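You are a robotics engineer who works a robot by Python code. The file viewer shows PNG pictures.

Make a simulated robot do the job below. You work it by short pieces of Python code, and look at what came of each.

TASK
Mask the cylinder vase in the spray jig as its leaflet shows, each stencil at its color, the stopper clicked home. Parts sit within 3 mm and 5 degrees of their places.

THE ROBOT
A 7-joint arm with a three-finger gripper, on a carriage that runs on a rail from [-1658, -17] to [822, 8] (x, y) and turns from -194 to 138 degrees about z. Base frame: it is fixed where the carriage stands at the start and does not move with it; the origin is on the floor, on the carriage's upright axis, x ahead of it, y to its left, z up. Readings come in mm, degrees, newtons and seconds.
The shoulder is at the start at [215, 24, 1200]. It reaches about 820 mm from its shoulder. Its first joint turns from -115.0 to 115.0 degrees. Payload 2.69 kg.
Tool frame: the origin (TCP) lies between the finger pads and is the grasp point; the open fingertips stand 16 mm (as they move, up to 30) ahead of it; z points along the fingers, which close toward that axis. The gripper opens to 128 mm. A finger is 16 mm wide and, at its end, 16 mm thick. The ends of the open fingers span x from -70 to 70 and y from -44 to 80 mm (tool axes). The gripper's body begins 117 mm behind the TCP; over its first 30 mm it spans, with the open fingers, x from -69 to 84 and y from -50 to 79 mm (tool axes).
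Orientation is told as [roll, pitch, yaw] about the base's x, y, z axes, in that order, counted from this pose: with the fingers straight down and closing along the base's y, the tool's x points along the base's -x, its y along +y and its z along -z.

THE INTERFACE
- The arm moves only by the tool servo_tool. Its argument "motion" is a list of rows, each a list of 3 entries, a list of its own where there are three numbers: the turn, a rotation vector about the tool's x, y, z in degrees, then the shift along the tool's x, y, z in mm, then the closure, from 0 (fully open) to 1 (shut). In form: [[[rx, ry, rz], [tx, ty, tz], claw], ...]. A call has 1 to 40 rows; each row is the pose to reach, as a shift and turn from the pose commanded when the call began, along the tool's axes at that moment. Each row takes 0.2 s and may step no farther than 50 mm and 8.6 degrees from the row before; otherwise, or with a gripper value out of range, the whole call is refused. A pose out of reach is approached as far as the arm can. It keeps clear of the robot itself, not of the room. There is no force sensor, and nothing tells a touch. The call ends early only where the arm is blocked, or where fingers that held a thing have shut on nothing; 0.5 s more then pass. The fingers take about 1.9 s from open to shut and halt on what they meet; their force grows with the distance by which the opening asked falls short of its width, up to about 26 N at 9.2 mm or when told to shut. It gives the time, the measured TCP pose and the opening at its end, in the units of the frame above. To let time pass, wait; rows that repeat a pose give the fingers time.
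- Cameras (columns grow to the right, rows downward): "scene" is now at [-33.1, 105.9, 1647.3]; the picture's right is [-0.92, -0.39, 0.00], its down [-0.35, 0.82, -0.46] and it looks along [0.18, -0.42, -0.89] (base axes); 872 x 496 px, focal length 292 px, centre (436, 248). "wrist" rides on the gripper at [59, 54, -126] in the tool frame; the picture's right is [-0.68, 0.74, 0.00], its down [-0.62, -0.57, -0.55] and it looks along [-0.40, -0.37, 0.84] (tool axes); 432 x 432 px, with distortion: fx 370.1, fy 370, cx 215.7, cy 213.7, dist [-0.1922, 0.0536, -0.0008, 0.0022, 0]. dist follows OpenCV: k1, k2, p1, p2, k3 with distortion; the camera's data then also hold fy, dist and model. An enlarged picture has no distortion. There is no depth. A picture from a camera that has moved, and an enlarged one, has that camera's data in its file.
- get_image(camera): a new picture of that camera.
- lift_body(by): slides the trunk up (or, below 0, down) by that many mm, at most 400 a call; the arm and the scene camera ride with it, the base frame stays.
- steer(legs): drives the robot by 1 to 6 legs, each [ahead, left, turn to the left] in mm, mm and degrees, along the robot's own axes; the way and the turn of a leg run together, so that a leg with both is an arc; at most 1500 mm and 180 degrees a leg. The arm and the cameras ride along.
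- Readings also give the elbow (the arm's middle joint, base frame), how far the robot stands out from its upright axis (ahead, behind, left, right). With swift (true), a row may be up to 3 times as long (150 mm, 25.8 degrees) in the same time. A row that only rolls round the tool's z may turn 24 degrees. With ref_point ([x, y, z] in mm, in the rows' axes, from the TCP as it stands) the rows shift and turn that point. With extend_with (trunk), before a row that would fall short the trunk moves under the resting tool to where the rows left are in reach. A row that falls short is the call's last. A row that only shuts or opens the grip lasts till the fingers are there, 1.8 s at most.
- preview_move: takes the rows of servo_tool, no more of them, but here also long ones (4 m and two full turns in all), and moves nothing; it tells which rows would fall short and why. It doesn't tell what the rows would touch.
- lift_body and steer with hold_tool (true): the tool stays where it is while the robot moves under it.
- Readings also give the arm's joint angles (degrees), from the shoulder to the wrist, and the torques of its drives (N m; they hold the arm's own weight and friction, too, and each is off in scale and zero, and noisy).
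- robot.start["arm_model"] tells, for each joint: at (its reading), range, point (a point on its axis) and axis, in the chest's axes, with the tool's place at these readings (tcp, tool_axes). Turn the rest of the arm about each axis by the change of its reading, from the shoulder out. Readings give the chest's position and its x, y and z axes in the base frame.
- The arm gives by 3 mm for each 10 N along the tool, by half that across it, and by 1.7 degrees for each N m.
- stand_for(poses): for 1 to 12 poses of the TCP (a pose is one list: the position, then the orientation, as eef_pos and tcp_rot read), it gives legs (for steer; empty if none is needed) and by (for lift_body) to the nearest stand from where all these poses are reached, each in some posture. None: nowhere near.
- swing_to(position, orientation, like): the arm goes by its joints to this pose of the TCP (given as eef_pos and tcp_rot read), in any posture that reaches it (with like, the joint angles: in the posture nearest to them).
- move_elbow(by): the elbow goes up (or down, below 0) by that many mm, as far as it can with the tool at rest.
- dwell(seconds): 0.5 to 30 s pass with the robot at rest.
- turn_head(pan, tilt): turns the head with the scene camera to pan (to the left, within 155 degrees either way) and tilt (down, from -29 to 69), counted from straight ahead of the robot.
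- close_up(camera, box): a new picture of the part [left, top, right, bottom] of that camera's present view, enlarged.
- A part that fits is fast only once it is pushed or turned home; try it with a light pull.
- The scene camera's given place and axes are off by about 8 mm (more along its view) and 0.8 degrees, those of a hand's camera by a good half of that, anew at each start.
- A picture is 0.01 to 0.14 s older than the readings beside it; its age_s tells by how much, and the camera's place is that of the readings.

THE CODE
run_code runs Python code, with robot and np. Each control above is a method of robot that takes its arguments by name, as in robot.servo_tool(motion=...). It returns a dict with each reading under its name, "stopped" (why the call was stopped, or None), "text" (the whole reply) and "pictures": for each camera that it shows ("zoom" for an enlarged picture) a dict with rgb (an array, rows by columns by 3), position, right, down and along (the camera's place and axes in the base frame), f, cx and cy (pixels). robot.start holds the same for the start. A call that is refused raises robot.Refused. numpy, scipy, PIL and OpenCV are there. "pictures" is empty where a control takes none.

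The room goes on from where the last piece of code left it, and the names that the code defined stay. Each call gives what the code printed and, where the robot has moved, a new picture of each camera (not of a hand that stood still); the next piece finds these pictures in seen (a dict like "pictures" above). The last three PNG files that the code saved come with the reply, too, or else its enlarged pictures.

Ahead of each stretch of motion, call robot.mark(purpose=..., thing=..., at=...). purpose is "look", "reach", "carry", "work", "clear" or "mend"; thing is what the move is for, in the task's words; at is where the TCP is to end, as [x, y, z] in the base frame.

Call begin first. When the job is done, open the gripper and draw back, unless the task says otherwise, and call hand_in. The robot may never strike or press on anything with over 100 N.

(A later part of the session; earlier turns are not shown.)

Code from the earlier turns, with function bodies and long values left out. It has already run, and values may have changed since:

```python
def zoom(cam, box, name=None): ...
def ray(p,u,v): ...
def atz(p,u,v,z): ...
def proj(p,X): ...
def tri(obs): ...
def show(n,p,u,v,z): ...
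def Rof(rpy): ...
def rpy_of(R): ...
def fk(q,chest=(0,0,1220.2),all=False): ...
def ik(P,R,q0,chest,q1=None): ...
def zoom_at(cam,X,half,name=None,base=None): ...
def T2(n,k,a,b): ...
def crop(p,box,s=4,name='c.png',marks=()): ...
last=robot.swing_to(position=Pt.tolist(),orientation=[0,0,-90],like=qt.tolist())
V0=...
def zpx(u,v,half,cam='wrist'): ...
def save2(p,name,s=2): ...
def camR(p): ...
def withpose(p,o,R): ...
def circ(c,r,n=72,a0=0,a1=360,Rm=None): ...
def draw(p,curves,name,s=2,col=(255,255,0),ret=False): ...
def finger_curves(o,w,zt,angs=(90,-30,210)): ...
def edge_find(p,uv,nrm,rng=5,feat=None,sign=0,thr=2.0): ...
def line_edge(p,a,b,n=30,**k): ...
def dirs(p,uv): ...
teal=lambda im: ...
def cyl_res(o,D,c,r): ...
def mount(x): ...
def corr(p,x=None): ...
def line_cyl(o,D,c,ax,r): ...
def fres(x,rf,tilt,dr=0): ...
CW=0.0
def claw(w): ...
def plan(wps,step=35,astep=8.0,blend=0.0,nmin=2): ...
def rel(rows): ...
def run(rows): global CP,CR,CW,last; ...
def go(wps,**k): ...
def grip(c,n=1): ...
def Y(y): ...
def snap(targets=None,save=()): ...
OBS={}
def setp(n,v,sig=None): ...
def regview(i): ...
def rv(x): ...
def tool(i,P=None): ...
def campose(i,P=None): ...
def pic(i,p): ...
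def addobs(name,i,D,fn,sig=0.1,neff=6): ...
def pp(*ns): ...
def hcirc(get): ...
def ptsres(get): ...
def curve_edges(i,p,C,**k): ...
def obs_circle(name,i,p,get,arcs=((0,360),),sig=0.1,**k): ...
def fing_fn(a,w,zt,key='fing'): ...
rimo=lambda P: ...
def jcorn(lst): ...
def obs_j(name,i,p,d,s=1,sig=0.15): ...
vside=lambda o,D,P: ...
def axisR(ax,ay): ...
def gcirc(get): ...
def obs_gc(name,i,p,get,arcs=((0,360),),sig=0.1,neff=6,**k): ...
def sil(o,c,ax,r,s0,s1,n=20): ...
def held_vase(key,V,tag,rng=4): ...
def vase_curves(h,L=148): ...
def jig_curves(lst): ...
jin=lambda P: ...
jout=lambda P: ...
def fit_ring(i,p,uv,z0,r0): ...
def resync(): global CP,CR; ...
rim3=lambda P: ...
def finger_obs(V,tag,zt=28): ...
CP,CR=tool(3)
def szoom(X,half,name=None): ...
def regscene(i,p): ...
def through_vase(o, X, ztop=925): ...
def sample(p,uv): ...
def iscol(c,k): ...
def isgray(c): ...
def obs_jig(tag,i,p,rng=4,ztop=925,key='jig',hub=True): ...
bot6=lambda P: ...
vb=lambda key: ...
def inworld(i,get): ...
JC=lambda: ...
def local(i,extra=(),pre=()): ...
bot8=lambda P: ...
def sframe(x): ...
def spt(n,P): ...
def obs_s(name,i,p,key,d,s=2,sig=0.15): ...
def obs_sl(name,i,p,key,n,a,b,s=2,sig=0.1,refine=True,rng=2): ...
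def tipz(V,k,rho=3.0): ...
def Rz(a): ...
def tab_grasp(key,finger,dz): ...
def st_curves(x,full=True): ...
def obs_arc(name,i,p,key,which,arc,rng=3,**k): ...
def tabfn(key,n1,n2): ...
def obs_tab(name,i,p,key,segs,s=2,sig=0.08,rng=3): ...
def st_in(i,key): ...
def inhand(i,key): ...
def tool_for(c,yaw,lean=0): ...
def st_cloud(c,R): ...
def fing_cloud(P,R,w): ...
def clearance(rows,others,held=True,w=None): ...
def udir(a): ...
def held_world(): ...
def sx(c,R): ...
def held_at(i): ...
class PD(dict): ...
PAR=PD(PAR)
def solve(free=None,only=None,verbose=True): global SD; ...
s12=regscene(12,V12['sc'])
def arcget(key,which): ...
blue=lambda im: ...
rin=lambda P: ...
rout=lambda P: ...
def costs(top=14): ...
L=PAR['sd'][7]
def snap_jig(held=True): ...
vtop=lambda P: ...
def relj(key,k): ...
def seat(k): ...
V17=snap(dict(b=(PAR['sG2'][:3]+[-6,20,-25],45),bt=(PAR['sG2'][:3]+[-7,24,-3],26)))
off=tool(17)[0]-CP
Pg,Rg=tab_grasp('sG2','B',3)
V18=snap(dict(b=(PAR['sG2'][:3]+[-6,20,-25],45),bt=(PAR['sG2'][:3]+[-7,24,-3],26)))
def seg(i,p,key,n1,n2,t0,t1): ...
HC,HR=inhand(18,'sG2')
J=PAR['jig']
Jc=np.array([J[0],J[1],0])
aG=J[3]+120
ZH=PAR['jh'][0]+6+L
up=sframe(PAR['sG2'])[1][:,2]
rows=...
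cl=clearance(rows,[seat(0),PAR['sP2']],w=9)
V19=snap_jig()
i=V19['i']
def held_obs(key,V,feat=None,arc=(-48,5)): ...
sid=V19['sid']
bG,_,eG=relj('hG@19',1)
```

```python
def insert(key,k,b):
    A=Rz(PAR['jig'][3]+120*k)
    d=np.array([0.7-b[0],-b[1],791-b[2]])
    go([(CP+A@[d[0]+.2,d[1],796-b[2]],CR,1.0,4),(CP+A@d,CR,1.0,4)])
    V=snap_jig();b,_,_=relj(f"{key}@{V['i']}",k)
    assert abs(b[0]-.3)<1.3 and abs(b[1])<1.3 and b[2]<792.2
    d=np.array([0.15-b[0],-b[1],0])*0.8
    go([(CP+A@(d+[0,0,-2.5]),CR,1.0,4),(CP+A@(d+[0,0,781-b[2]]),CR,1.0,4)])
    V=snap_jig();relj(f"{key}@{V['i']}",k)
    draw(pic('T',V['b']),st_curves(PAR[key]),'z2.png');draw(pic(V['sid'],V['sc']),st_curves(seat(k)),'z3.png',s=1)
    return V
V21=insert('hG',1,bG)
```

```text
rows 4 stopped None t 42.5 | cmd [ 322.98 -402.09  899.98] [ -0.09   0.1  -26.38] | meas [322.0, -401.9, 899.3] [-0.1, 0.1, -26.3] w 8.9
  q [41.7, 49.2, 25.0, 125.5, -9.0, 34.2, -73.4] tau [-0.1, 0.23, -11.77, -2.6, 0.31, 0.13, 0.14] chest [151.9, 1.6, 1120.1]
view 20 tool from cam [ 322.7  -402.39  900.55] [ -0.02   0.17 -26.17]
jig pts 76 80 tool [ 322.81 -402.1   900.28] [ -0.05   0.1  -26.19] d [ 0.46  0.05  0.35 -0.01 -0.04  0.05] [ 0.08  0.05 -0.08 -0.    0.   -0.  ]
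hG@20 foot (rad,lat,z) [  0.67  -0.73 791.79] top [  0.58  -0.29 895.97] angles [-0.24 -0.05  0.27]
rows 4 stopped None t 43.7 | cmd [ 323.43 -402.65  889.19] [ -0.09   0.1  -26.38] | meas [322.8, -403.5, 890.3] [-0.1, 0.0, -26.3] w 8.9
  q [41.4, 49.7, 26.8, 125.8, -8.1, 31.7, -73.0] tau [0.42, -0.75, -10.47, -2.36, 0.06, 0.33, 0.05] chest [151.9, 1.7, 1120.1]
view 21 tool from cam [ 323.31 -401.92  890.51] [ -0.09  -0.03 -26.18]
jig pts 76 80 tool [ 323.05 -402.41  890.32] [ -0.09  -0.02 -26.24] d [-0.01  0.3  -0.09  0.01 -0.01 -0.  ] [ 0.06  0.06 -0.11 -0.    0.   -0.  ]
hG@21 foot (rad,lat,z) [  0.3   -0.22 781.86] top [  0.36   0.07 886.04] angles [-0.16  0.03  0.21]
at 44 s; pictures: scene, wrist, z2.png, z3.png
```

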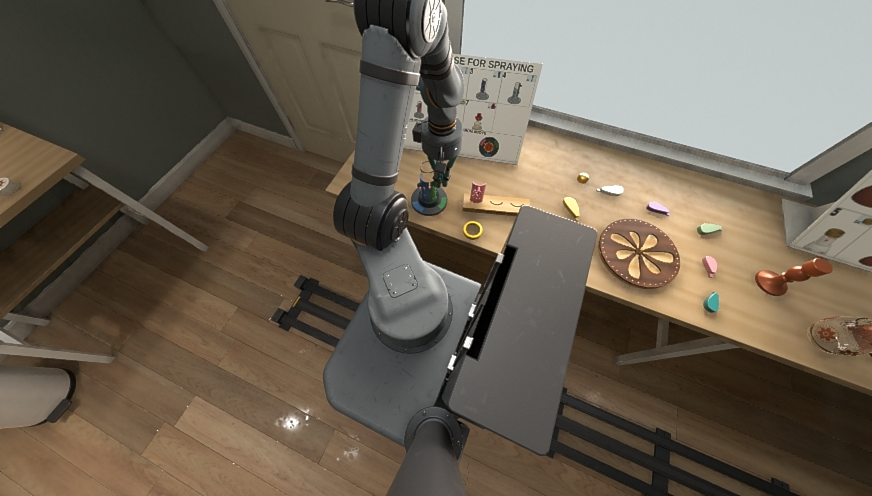

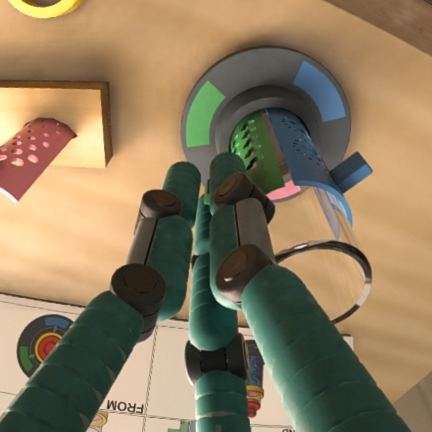

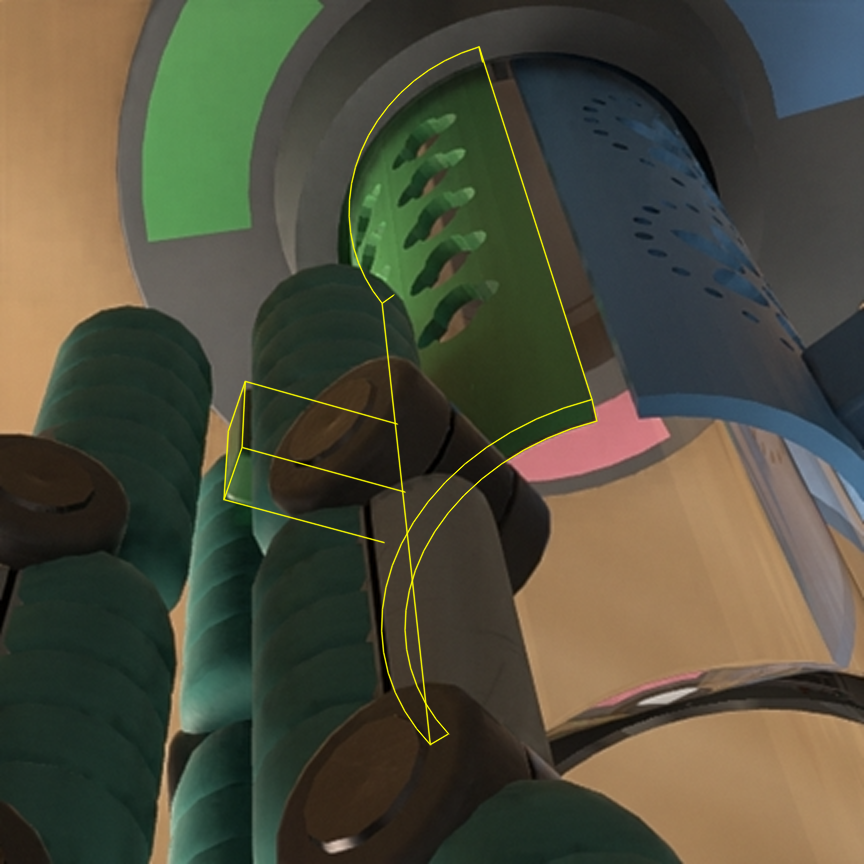

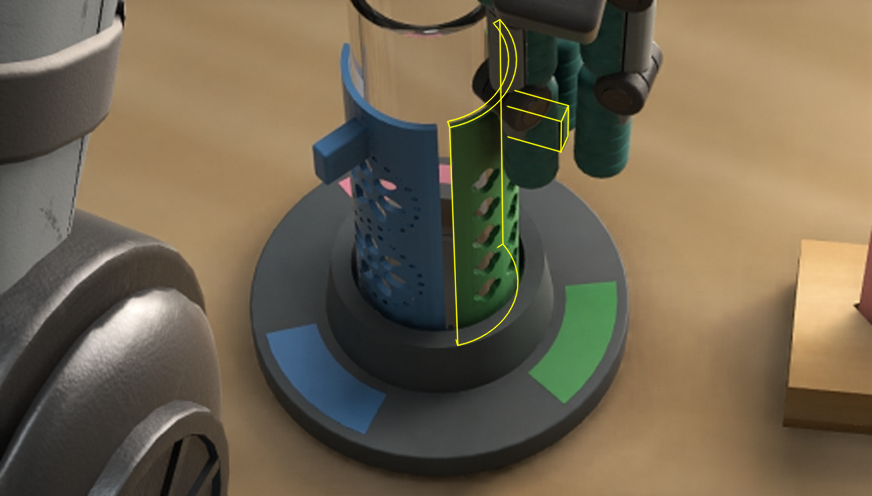

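```python
obs_s('sP19',19,V19['p'],'sP2',{'o-':(378,754),'i-':(352,770)},2,.12);obs_sl('sP19l',19,V19['p'],'sP2','o-',(390,741),(740,355))
obs_arc('sP19a',19,V19['p'],'sP2','o',(-52,0),rng=4)
solve(free=['sP2','d19','d12','d'+s12,'hG']);pp('sP2')
A=Rz(PAR['jig'][3]+120)
robot.mark(purpose='clear',thing='green stencil',at=(CP+A@[18,0,34]).tolist())
run([(CP+[0,0,1.0],CR,1.0),(CP+[0,0,1.0],CR,claw(25))])
Pg,Rg=tab_grasp('sP2','A',3);Ph,_=tab_grasp('sP2','A',42)
rows=plan([(CP+A@[18,0,34],CR,CW,18),(Ph,Rg,CW,26)],blend=0.6)
cl=clearance(rows,[seat(0),seat(1),PAR['sP2']],held=False);print(cl)
assert cl[:,3:].min()>0.3 and last['gripper_width']>20
robot.mark(purpose='reach',thing='pink stencil',at=Pg.tolist())
run(rows)
V22=snap(dict(b=(PAR['sP2'][:3]+[-6,20,-25],45),bt=(PAR['sP2'][:3]+[-7,24,-3],26),j=([363.5,-399.8,830],100)));regview(22)
V22['sc']=szoom([190,-458,850],22)
draw(pic(22,V22['b']),st_curves(PAR['sP2']),'z1.png');draw(pic(22,V22['j']),st_curves(seat(1))+JC(),'z2.png')
```

```text
cost 167.8 {'rimS0': 0.29, 'hvs61': 0.32, 'svs60': 0.33, 'hB13c': 0.29, 'sG18t2': 0.29}
  sP2 [ 223.3  -460.95  871.61    0.03    0.06  106.74] +- [0.08 0.21 0.3  0.1  0.19 0.14]
rows 2 stopped None t 44.6 | cmd [ 323.43 -402.65  890.19] [ -0.09   0.1  -26.38] | meas [322.8, -403.5, 890.2] [-0.1, 0.0, -26.3] w 24.2
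  q [41.4, 49.6, 26.8, 125.8, -8.1, 31.7, -73.1] tau [0.27, -0.15, -11.89, -2.78, 0.19, 0.23, 0.07] chest [151.9, 1.7, 1120.1]
[[ 319.48 -402.9   897.67    1.96    4.47]
 [ 311.57 -403.41  912.64    5.27    7.86]
 [ 301.04 -404.82  922.36   10.18   14.97]
 [ 285.42 -407.96  921.91   19.56   24.4 ]
 [ 269.09 -411.34  920.06   27.3    37.59]
 [ 252.77 -414.72  918.2    20.28   51.64]
 [ 236.44 -418.1   916.35   15.75   65.97]
 [ 220.12 -421.49  914.49   14.08   80.66]
 [ 211.96 -423.18  913.57   13.93   95.69]]
rows 9 stopped None t 46.8 | cmd [ 211.96 -423.18  913.57] [-0.06  0.03 16.74] | meas [211.4, -424.1, 913.3] [0.0, -0.1, 17.0] w 24.2
  q [61.1, 43.6, 22.5, 125.1, -9.5, 37.5, -131.6] tau [0.65, 0.06, -10.9, -3.22, 0.21, 0.26, 0.09] chest [152.0, 1.8, 1120.1]
view 22 tool from cam [ 211.3  -422.78  913.63] [-0.09  0.05 17.04]
at 47 s; pictures: scene, wrist, z1.png, z2.png
```

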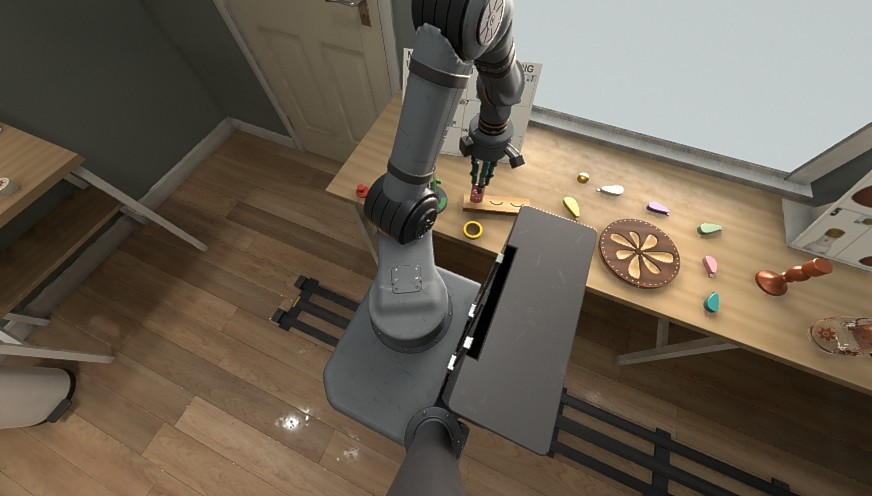

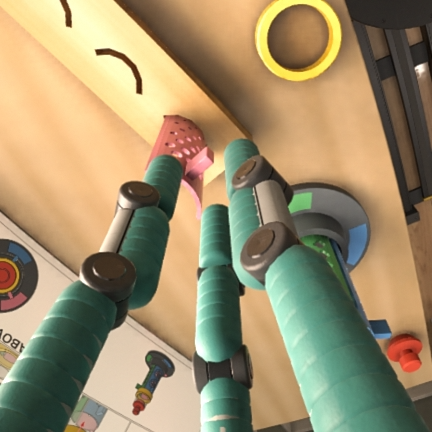

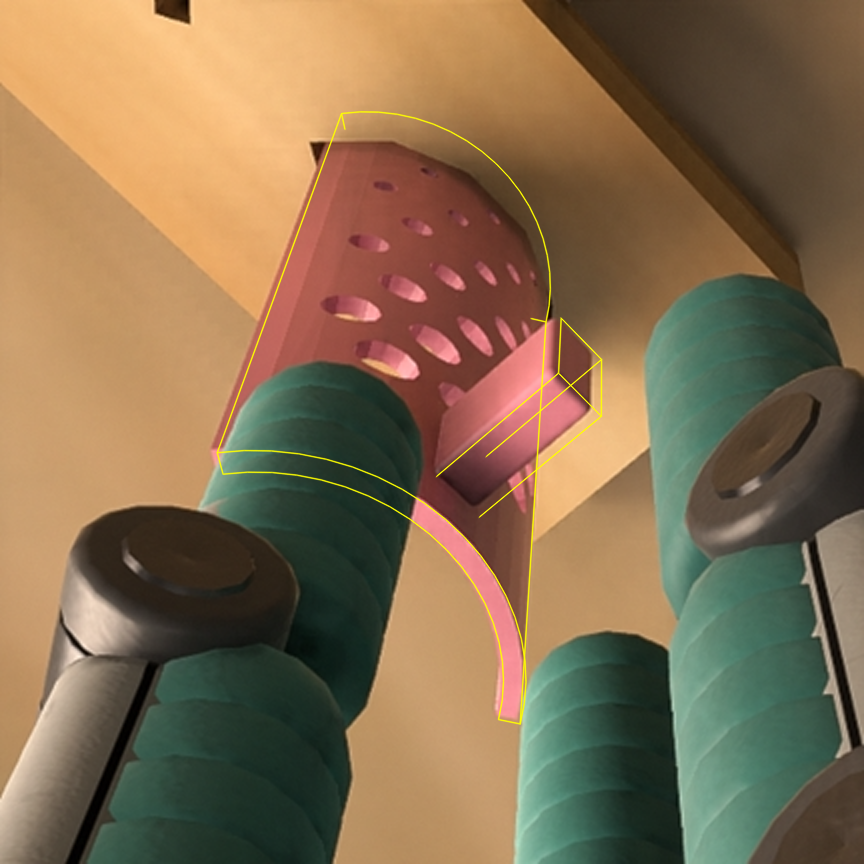

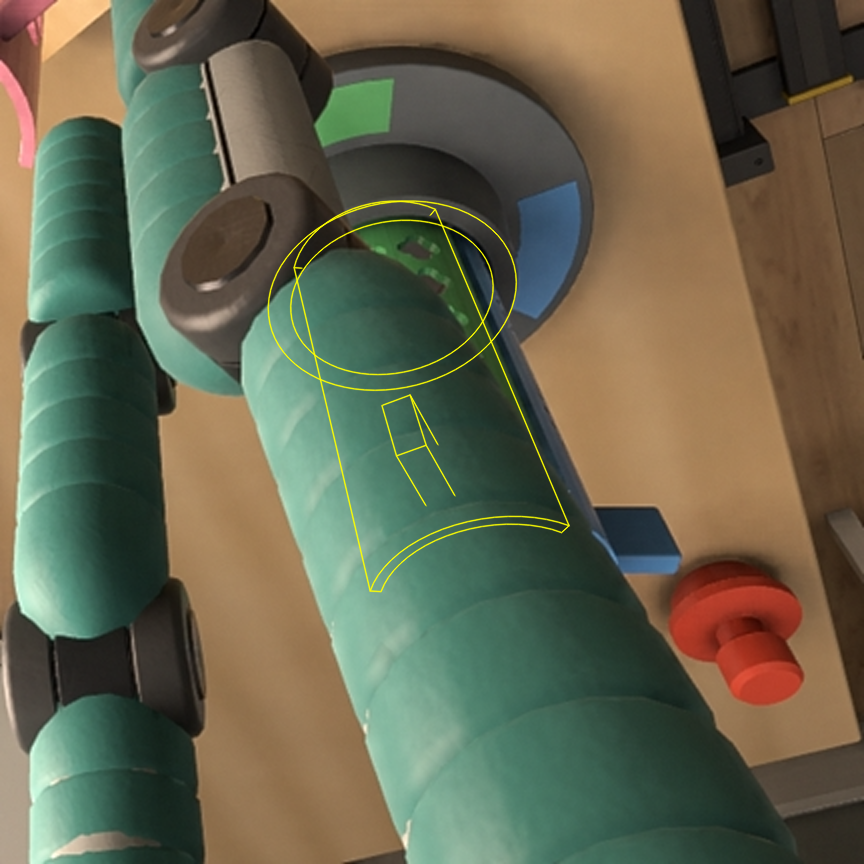

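```python
V22['r']=zpx(298,48,48);V22['st']=zpx(400,353,32)
obs_s('sP22',22,V22['b'],'sP2',{'o+':(211,449),'o-':(518,719),'i-':(494,715)},2,.12);obs_sl('sP22l',22,V22['b'],'sP2','o+',(318,165),(216,437))
local(22);obs_arc('sP22a',22,V22['b'],'sP2','i',(-52,0),rng=3)
obs_tab('sP22',22,V22['b'],'sP2',{('tb-','tt-'):((591,362),(591,400)),('tt-','rt-'):((582,416),(540,452))})
print(obs_jig('22',22,V22['j'],rng=3))
obs_circle('ri22',22,V22['r'],rin,rng=8,feat=lambda im:im[...,0]);obs_circle('ro22',22,V22['r'],rout,rng=8,feat=lambda im:im[...,0])
solve(free=['sP2','d19','d12','d'+s12,'d22','ring']);pp('sP2','d22','ring');st_in(22,'sP2')
off=tool(22)[0]-CP;print(off)
Pg,Rg=tab_grasp('sP2','A',3)
go([(Pg-off*0.8,Rz(-0.25)@Rg,CW,16)])
V23=snap(dict(b=(PAR['sP2'][:3]+[-6,20,-25],45),bt=(PAR['sP2'][:3]+[-7,24,-3],26)));regview(23)
for rg in (12,4):
    p=V23['bt']
    obs_tab('sP23',23,p,'sP2',{('tb-','tt-'):seg(23,p,'sP2','tb-','tt-',.25,.75),('tb+','tb-'):seg(23,p,'sP2','tb+','tb-',.25,.75),('tt-','rt-'):seg(23,p,'sP2','tt-','rt-',.1,.5)},rng=rg)
    obs_arc('sP23a',23,V23['b'],'sP2','i',(-50,-15),rng=rg*.6)
    obs_sl('sP23l',23,V23['b'],'sP2','o+',*seg(23,V23['b'],'sP2','o+','O+',.4,.75),rng=rg*.6);local(23)
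st_in(23,'sP2');draw(pic(23,V23['b']),st_curves(PAR['sP2']),'z1.png');save2(V22['st'],'z2.png');save2(V0['st'],'z3.png')
```

```text
43
cost 239.0 {'rimS0': 0.29, 'hvs61': 0.32, 'svs60': 0.33, 'hB13c': 0.29, 'sG18t2': 0.29, 'ro22': 0.49}
  sP2 [ 223.32 -461.1   871.57    0.02    0.01  106.7 ] +- [0.08 0.14 0.21 0.07 0.12 0.1 ]
  d22 [ 0.61  0.25  0.38 -0.02 -0.08 -0.37] +- [0.14 0.18 0.2  0.07 0.05 0.04]
  ring [ 192.26 -347.34  777.67   22.54   28.81] +- [0.09 0.11 0.34 0.04 0.05]
grip point in stencil frame [39.55 -0.03 25.29] tool axis [-0.07 -0.11]
[ 0.   -0.01  0.28]
rows 4 stopped None t 48.0 | cmd [ 212.   -423.35  874.34] [-0.01  0.02 16.45] | meas [211.6, -424.0, 874.1] [0.2, 0.0, 16.3] w 24.2
  q [60.0, 45.0, 29.6, 126.3, -7.2, 28.0, -128.6] tau [0.34, 0.03, -12.14, -3.01, 0.09, 0.26, 0.09] chest [151.9, 1.6, 1120.1]
view 23 tool from cam [ 209.96 -423.83  873.22] [ 0.03  0.15 16.44]
grip point in stencil frame [ 39.29   0.52 -14.48] tool axis [0.08 0.06]
at 48 s; pictures: scene, wrist, z1.png, z2.png, z3.png
```

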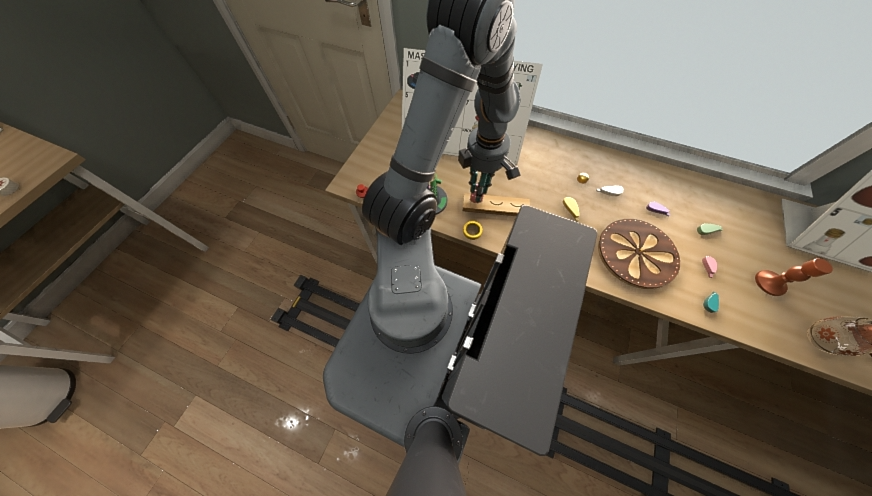

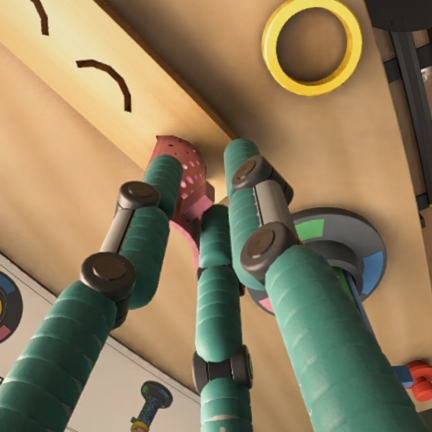

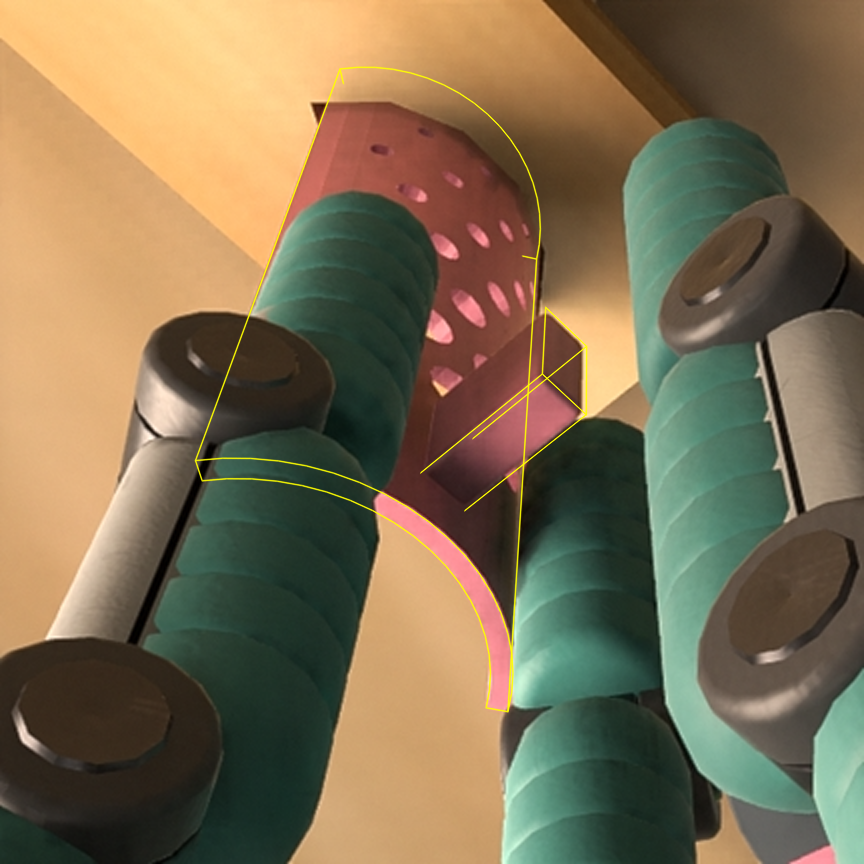

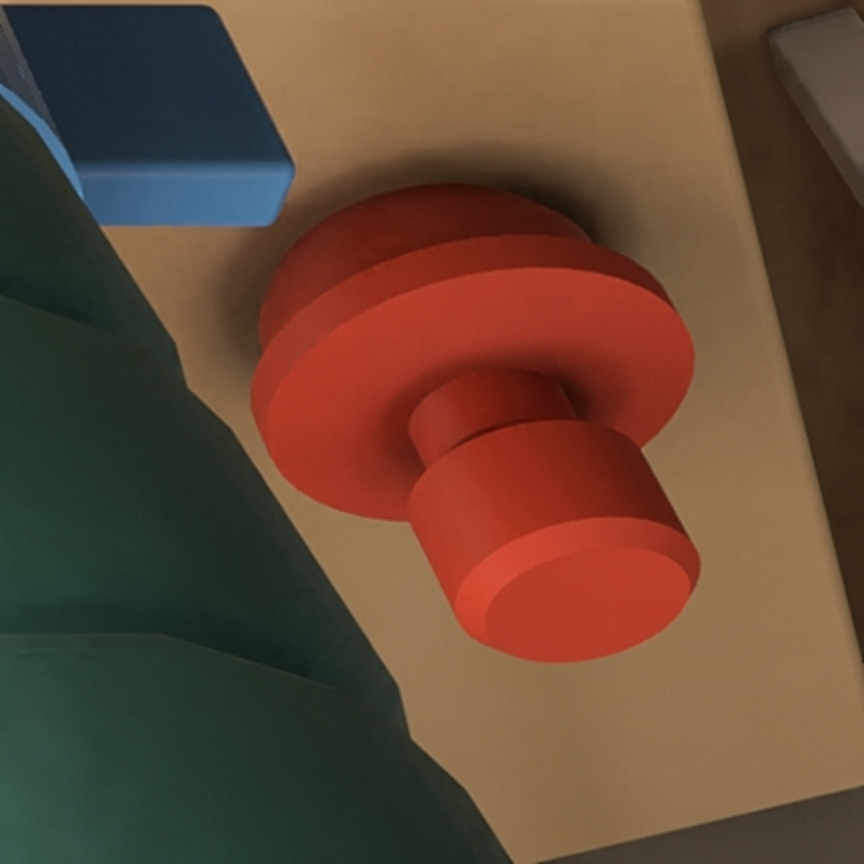

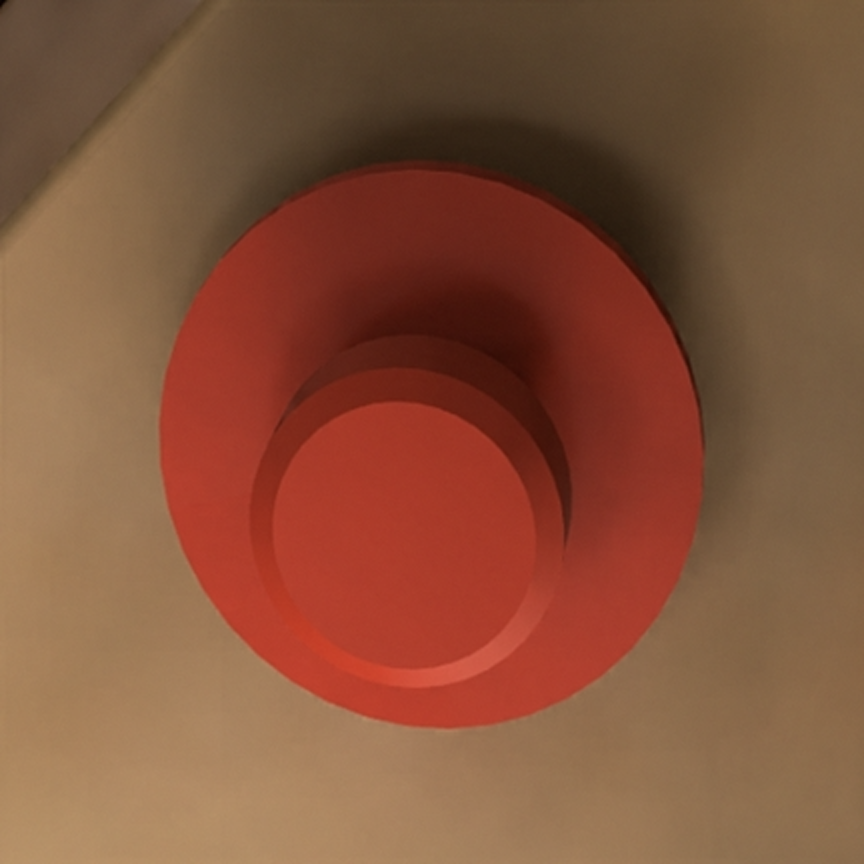

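```python
OBS.pop('ro22');V23['r']=zpx(312,55,55)
HC,HR=inhand(23,'sP2');setp('hP',sx(HC,HR),[.7,.7,.5,1,1,1])
J=PAR['jig'];Jc=np.array([J[0],J[1],0]);aP=J[3]-120;ZH=PAR['jh'][0]+6+L
Pa,Ra=tool_for(Jc+30*udir(aP-14)+[0,0,ZH+4],aP)
rows=plan([(CP+[0.3,0,18],CR,1.0,8),(CP+[0.3,0,42],CR,1.0,16),([285,-468,915],Y(-55),1.0),([345,-478,913],Y(-112),1.0),(Pa,Ra,1.0,30),(*tool_for(Jc+4*udir(aP)+[0,0,ZH],aP),1.0,12)],blend=0.7,astep=8.4)
cl=clearance(rows,[seat(0),seat(1)],w=9);print(cl)
print(robot.preview_move(motion=rel(rows))['text'])
assert cl[:-3,3:7].min()>9
grip(1.0,2)
assert 7.5<last['gripper_width']<10.5
robot.mark(purpose='carry',thing='pink stencil',at=tool_for(Jc+[0,0,886],aP)[0].tolist())
run([(P,R,1.0) for P,R,c in rows])
if last['stopped']: snap();resync()
V24=snap_jig();i=V24['i']
draw(pic(i,V24['j']),st_curves(PAR[f'hP@{i}'])+JC(),'z1.png');draw(pic('T',V24['b']),st_curves(PAR['hP']),'z2.png');draw(pic(V24['sid'],V24['sct']),st_curves(PAR[f'hP@{i}']),'z3.png',s=1)
```

```text
[[ 212.06 -423.35  878.24   91.98  109.74   90.83  108.56  767.66]
 [ 212.19 -423.35  886.04   92.01  109.77   90.7   108.44  771.56]
 [ 212.28 -423.35  896.24   92.06  109.82   90.62  108.35  779.36]
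 [ 212.83 -423.68  909.93   92.13  109.86   90.49  108.18  789.56]
 [ 217.81 -426.74  916.12   89.39  106.32   89.85  106.95  803.25]
 [ 226.09 -431.82  916.08   84.29  100.82   89.71  105.78  809.4 ]
 [ 234.42 -436.94  915.93   80.18   96.06   89.88  105.47  809.25]
 [ 242.76 -442.06  915.78   73.92   90.89   85.34  101.88  809.1 ]
 [ 251.09 -447.18  915.62   66.58   82.66   80.67   96.15  808.94]
 [ 259.43 -452.3   915.47   60.62   75.28   77.13   91.12  808.79]
 [ 267.77 -457.42  915.32   56.46   68.97   74.81   86.84  808.63]
 [ 276.1  -462.54  915.16   54.45   63.97   73.07   83.38  808.48]
 [ 284.49 -467.03  914.99   54.05   60.03   71.27   79.82  808.3 ]
 [ 293.04 -469.34  914.73   53.92   55.93   68.81   74.59  808.05]
 [ 301.66 -470.78  914.44   50.86   52.42   66.76   69.35  807.76]
 [ 310.29 -472.21  914.16   48.29   50.2    62.56   64.82  807.47]
 [ 318.91 -473.65  913.87   47.43   49.28   58.07   61.11  807.18]
 [ 327.53 -475.09  913.58   43.21   45.22   50.96   57.43  806.9 ]
 [ 336.16 -476.53  913.29   38.98   40.72   45.07   47.68  806.61]
 [ 345.41 -476.92  912.94   35.89   36.59   35.28   37.75  806.25]
 [ 356.69 -473.98  912.38   32.64   30.88   23.74   25.88  805.69]
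 [ 368.68 -469.85  911.75   32.23   27.01   19.61   16.59  805.05]
 [ 380.67 -465.73  911.11   33.22   26.49   19.69   14.03  804.41]
 [ 391.13 -460.92  910.36   38.64   26.91   27.56   14.03  803.66]
 [ 392.9  -452.24  908.98   35.38   23.7    22.55   14.02  802.28]
 [ 389.41 -441.21  907.21   25.31   13.4    11.82    5.93  800.51]
 [ 387.66 -435.7   906.32   20.3     8.11    7.04    2.93  799.62]]
every row is in reach
rows 2 stopped None t 53.3 | cmd [ 212.   -423.35  874.34] [-0.01  0.02 16.45] | meas [211.6, -424.0, 874.1] [0.2, 0.0, 16.3] w 7.1
  q [60.0, 45.0, 29.6, 126.3, -7.2, 28.0, -128.6] tau [0.65, 0.1, -12.06, -2.4, 0.23, 0.22, 0.11] chest [151.9, 1.7, 1120.1]
Traceback (most recent call last):
  File "code54", line 11, in <module>
    assert 7.5<last['gripper_width']<10.5
           ^^^^^^^^^^^^^^^^^^^^^^^^^^^^^^
AssertionError
at 53 s; pictures: scene, wrist, 272_zoom.png
```

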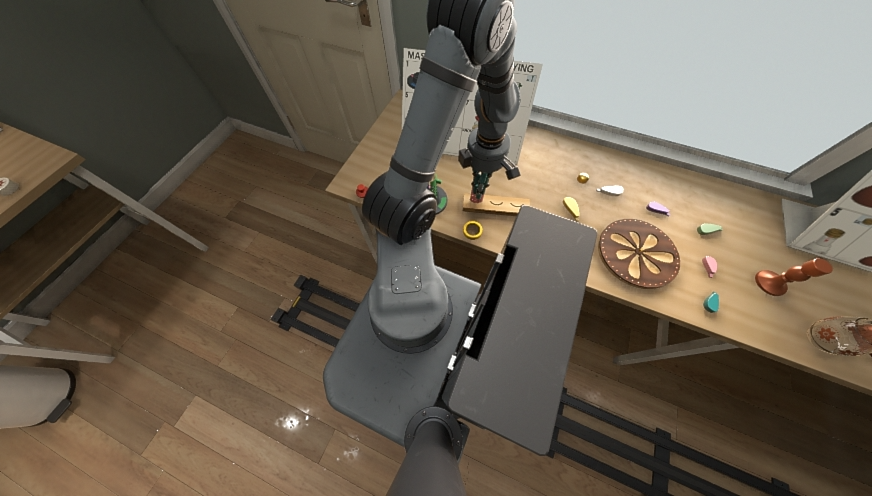

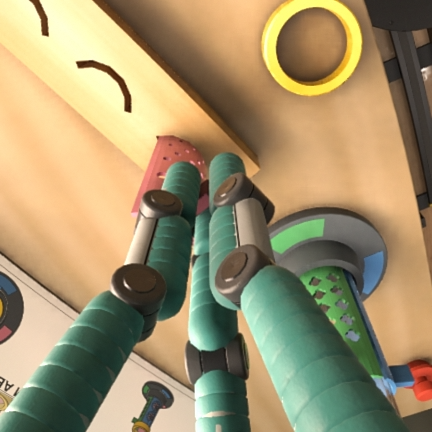

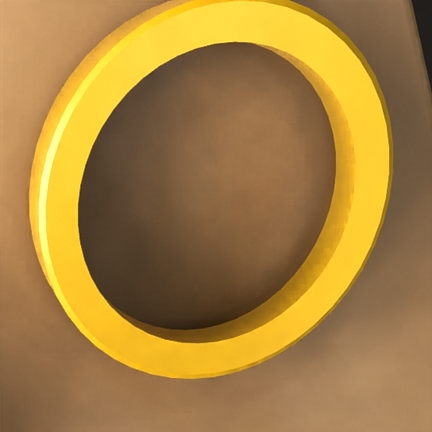

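```python
V24=snap(dict(b=(PAR['sP2'][:3]+[-6,20,-25],45),bt=(PAR['sP2'][:3]+[-7,24,-3],26),j=([363.5,-399.8,820],85)));regview(24)
V24['sc']=szoom([212,-440,850],20)
draw(pic(23,V24['b']),st_curves(PAR['sP2']),'z1.png');draw(pic(23,V24['j']),st_curves(seat(1))+JC(),'z2.png');draw(pic(s12,V24['sc']),st_curves(PAR['sP2']),'z3.png',s=1)
```

```text
view 24 tool from cam [ 209.94 -423.85  873.22] [ 0.03  0.15 16.43]
at 56 s; pictures: z1.png, z2.png, z3.png
```

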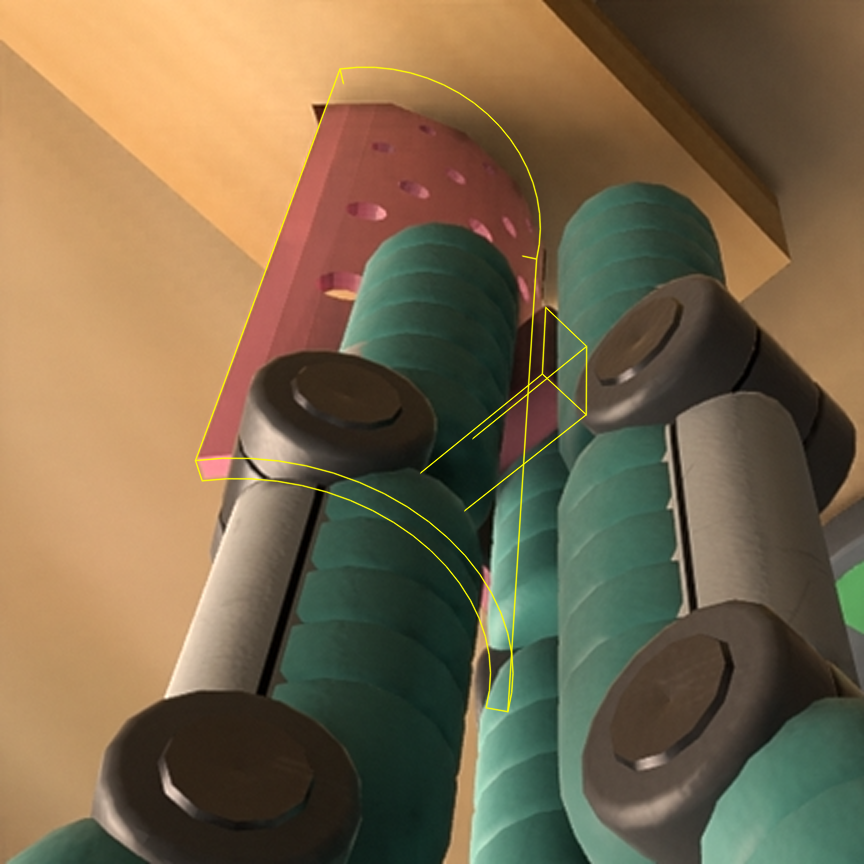

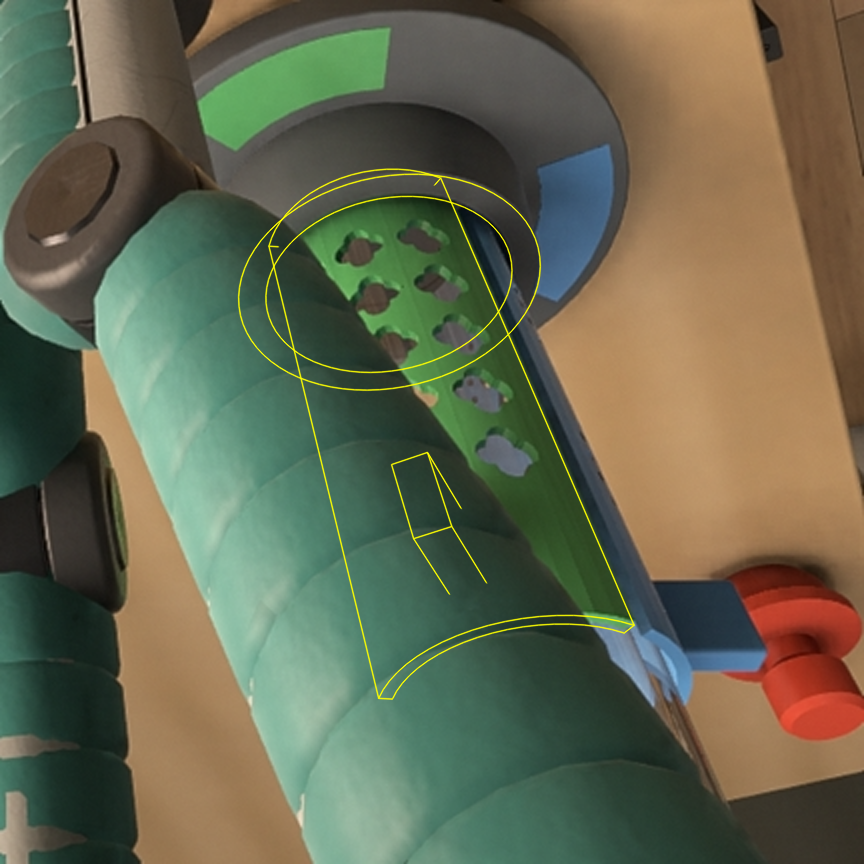

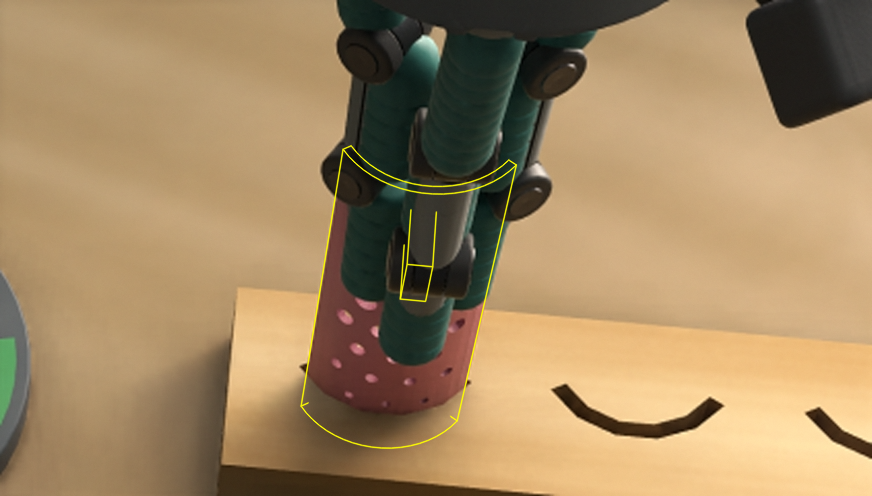

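```python
robot.mark(purpose='carry',thing='pink stencil',at=tool_for(Jc+[0,0,886],aP)[0].tolist())
run([(P,R,1.0) for P,R,c in rows])
if last['stopped']: snap();resync()
V25=snap_jig();i=V25['i']
draw(pic(i,V25['j']),st_curves(PAR[f'hP@{i}'])+JC(),'z1.png');draw(pic('T',V25['b']),st_curves(PAR['hP']),'z2.png');draw(pic(V25['sid'],V25['sct']),st_curves(PAR[f'hP@{i}']),'z3.png',s=1)
```

```text
rows 27 stopped None t 61.3 | cmd [ 387.66 -435.7   906.32] [   0.08    0.06 -146.53] | meas [388.9, -435.2, 906.2] [0.2, 0.2, -146.2] w 7.1
  q [26.0, 58.6, 33.9, 105.1, -12.2, 47.8, 48.7] tau [0.93, -0.01, -14.14, -4.29, 0.21, 0.26, 0.1] chest [152.8, 1.6, 1118.9]
view 25 tool from cam [ 387.07 -435.06  906.  ] [   0.02    0.18 -146.13]
jig pts 75 80 tool [ 387.29 -435.33  906.39] [   0.08    0.15 -146.2 ] d [-0.69 -0.2   0.29  0.    0.05 -0.03] [ 0.08  0.01 -0.17 -0.    0.   -0.  ]
at 62 s; pictures: scene, wrist, z1.png, z2.png, z3.png
```

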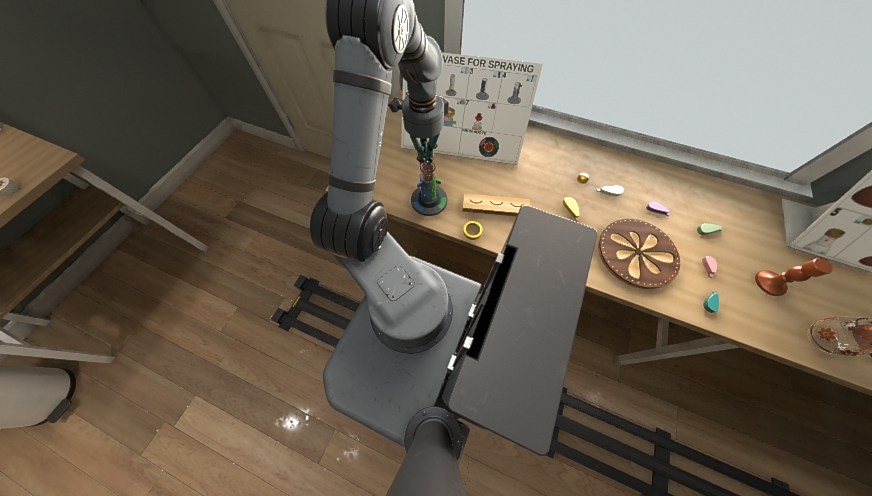

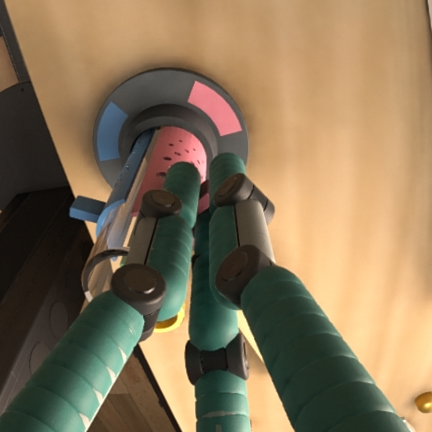

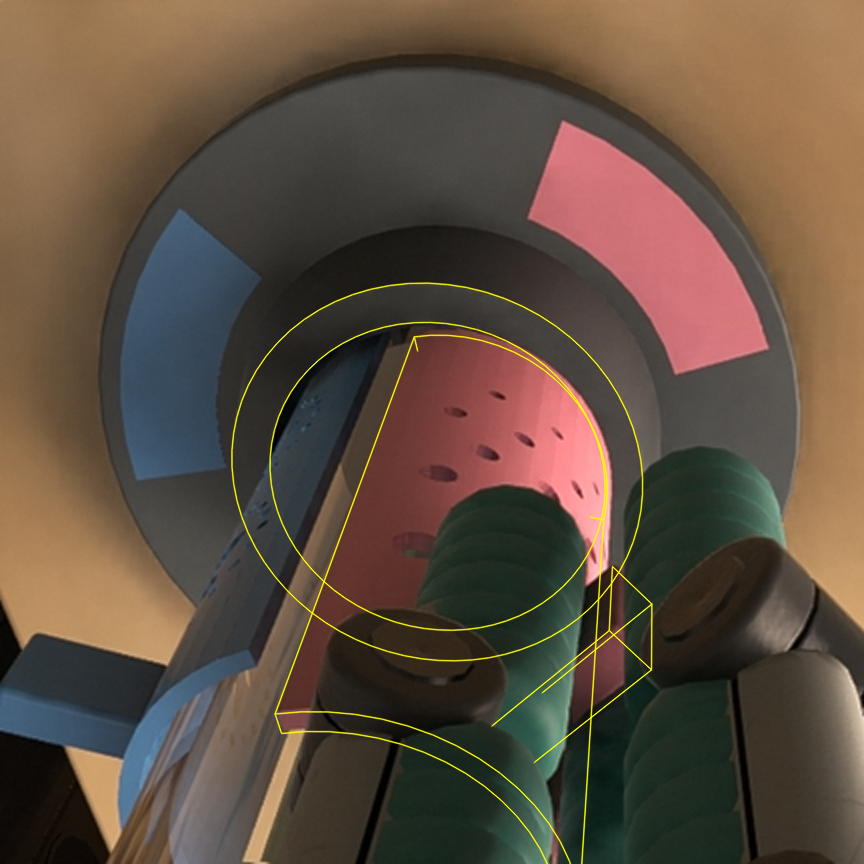

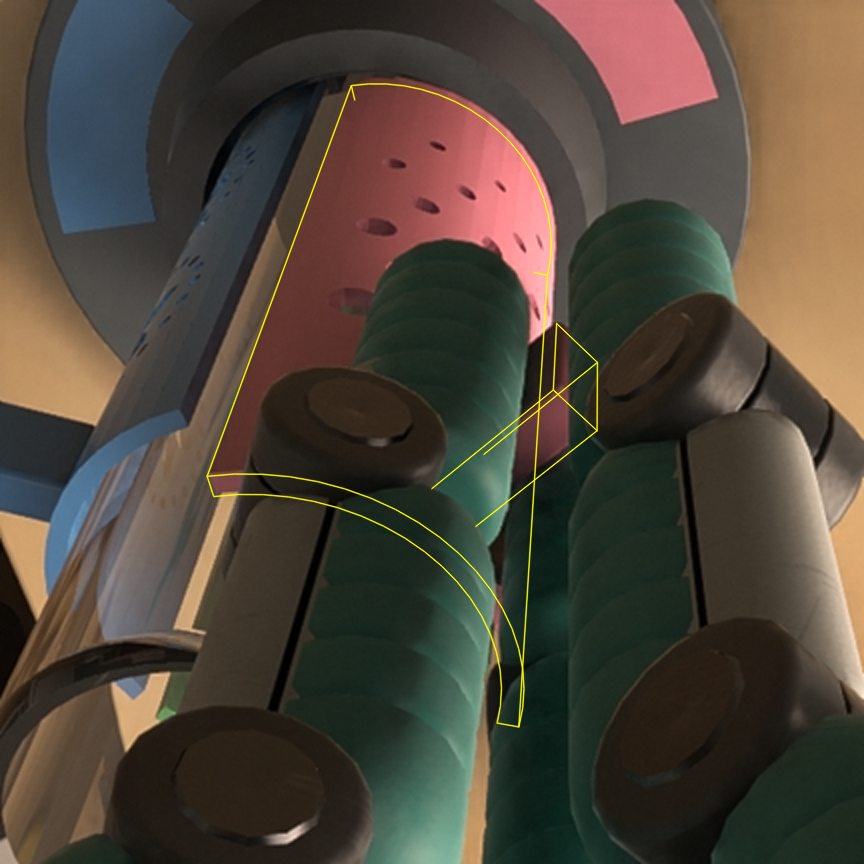

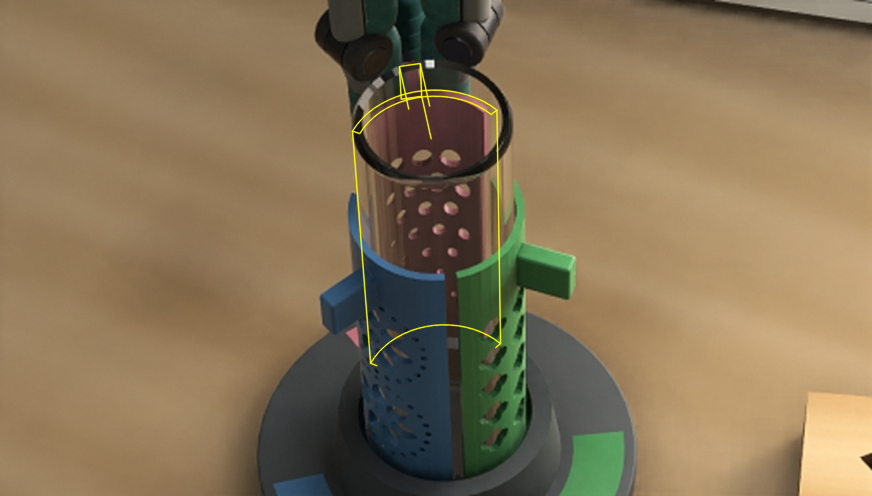

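```python
obs_s('hP25c','T',V25['b'],'hP',{'o+':(208,474),'i+':(214,495)},2,.15)
for rg in (9,3):
    obs_sl('hP25l','T',V25['b'],'hP','o+',*seg('T',V25['b'],'hP','o+','O+',.03,.9),rng=3)
    obs_arc('hP25O','T',V25['bb'],'hP','O',(-35,48),rng=rg,feat=lambda im:im[...,0]-im[...,1],thr=.8)
    obs_arc('hP25o','T',V25['b'],'hP','i',(50,55),rng=2.5,neff=2)
    solve(free=['hP'],only=lambda k,v:k.startswith('hP'),verbose=2)
solve();pp('xm','hP','jig','d25','d22');print(sx(HC,HR));bP,_,eP=relj('hP@25',2)
draw(pic('T',V25['b']),st_curves(PAR['hP']),'z1.png');draw(pic(25,V25['jh']),st_curves(PAR['hP@25'])+st_curves(seat(0)),'z2.png')
```

```text
cost 10.2 {'hP25c': 0.04, 'hP25l': 0.19, 'hP25O': 0.02, 'hP25o': 0.25}
cost 6.4 {'hP25c': 0.04, 'hP25l': 0.11, 'hP25O': 0.03, 'hP25o': 0.22}
cost 238.8 {'rimS0': 0.31, 'hvs61': 0.32, 'svs60': 0.33, 'hB13c': 0.29, 'vt13': 0.28, 'sG18t2': 0.29}
  xm [-2.79  2.91  1.14 -0.15  0.49 -0.17] +- [0.17 0.18 0.35 0.04 0.04 0.02]
  hP [ -0.8  -38.92   2.45 180.07   0.25  89.16] +- [0.23 0.34 0.45 0.09 0.15 0.41]
  jig [ 363.02 -400.06  774.27   63.72] +- [0.17 0.16 0.39 0.03]
  d25 [-0.66 -0.33  0.25 -0.    0.04 -0.02] +- [0.27 0.26 0.27 0.09 0.09 0.06]
  d22 [ 0.36  0.07  0.12  0.01 -0.05 -0.3 ] +- [0.3  0.22 0.23 0.07 0.06 0.05]
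[ -0.67 -39.27   2.46 179.94  -0.08  89.76]
hP@25 foot (rad,lat,z) [  4.63   0.44 799.72] top [  4.02   0.03 903.96] angles [ 0.22 -0.34  0.93]
at 62 s; pictures: z1.png, z2.png
```

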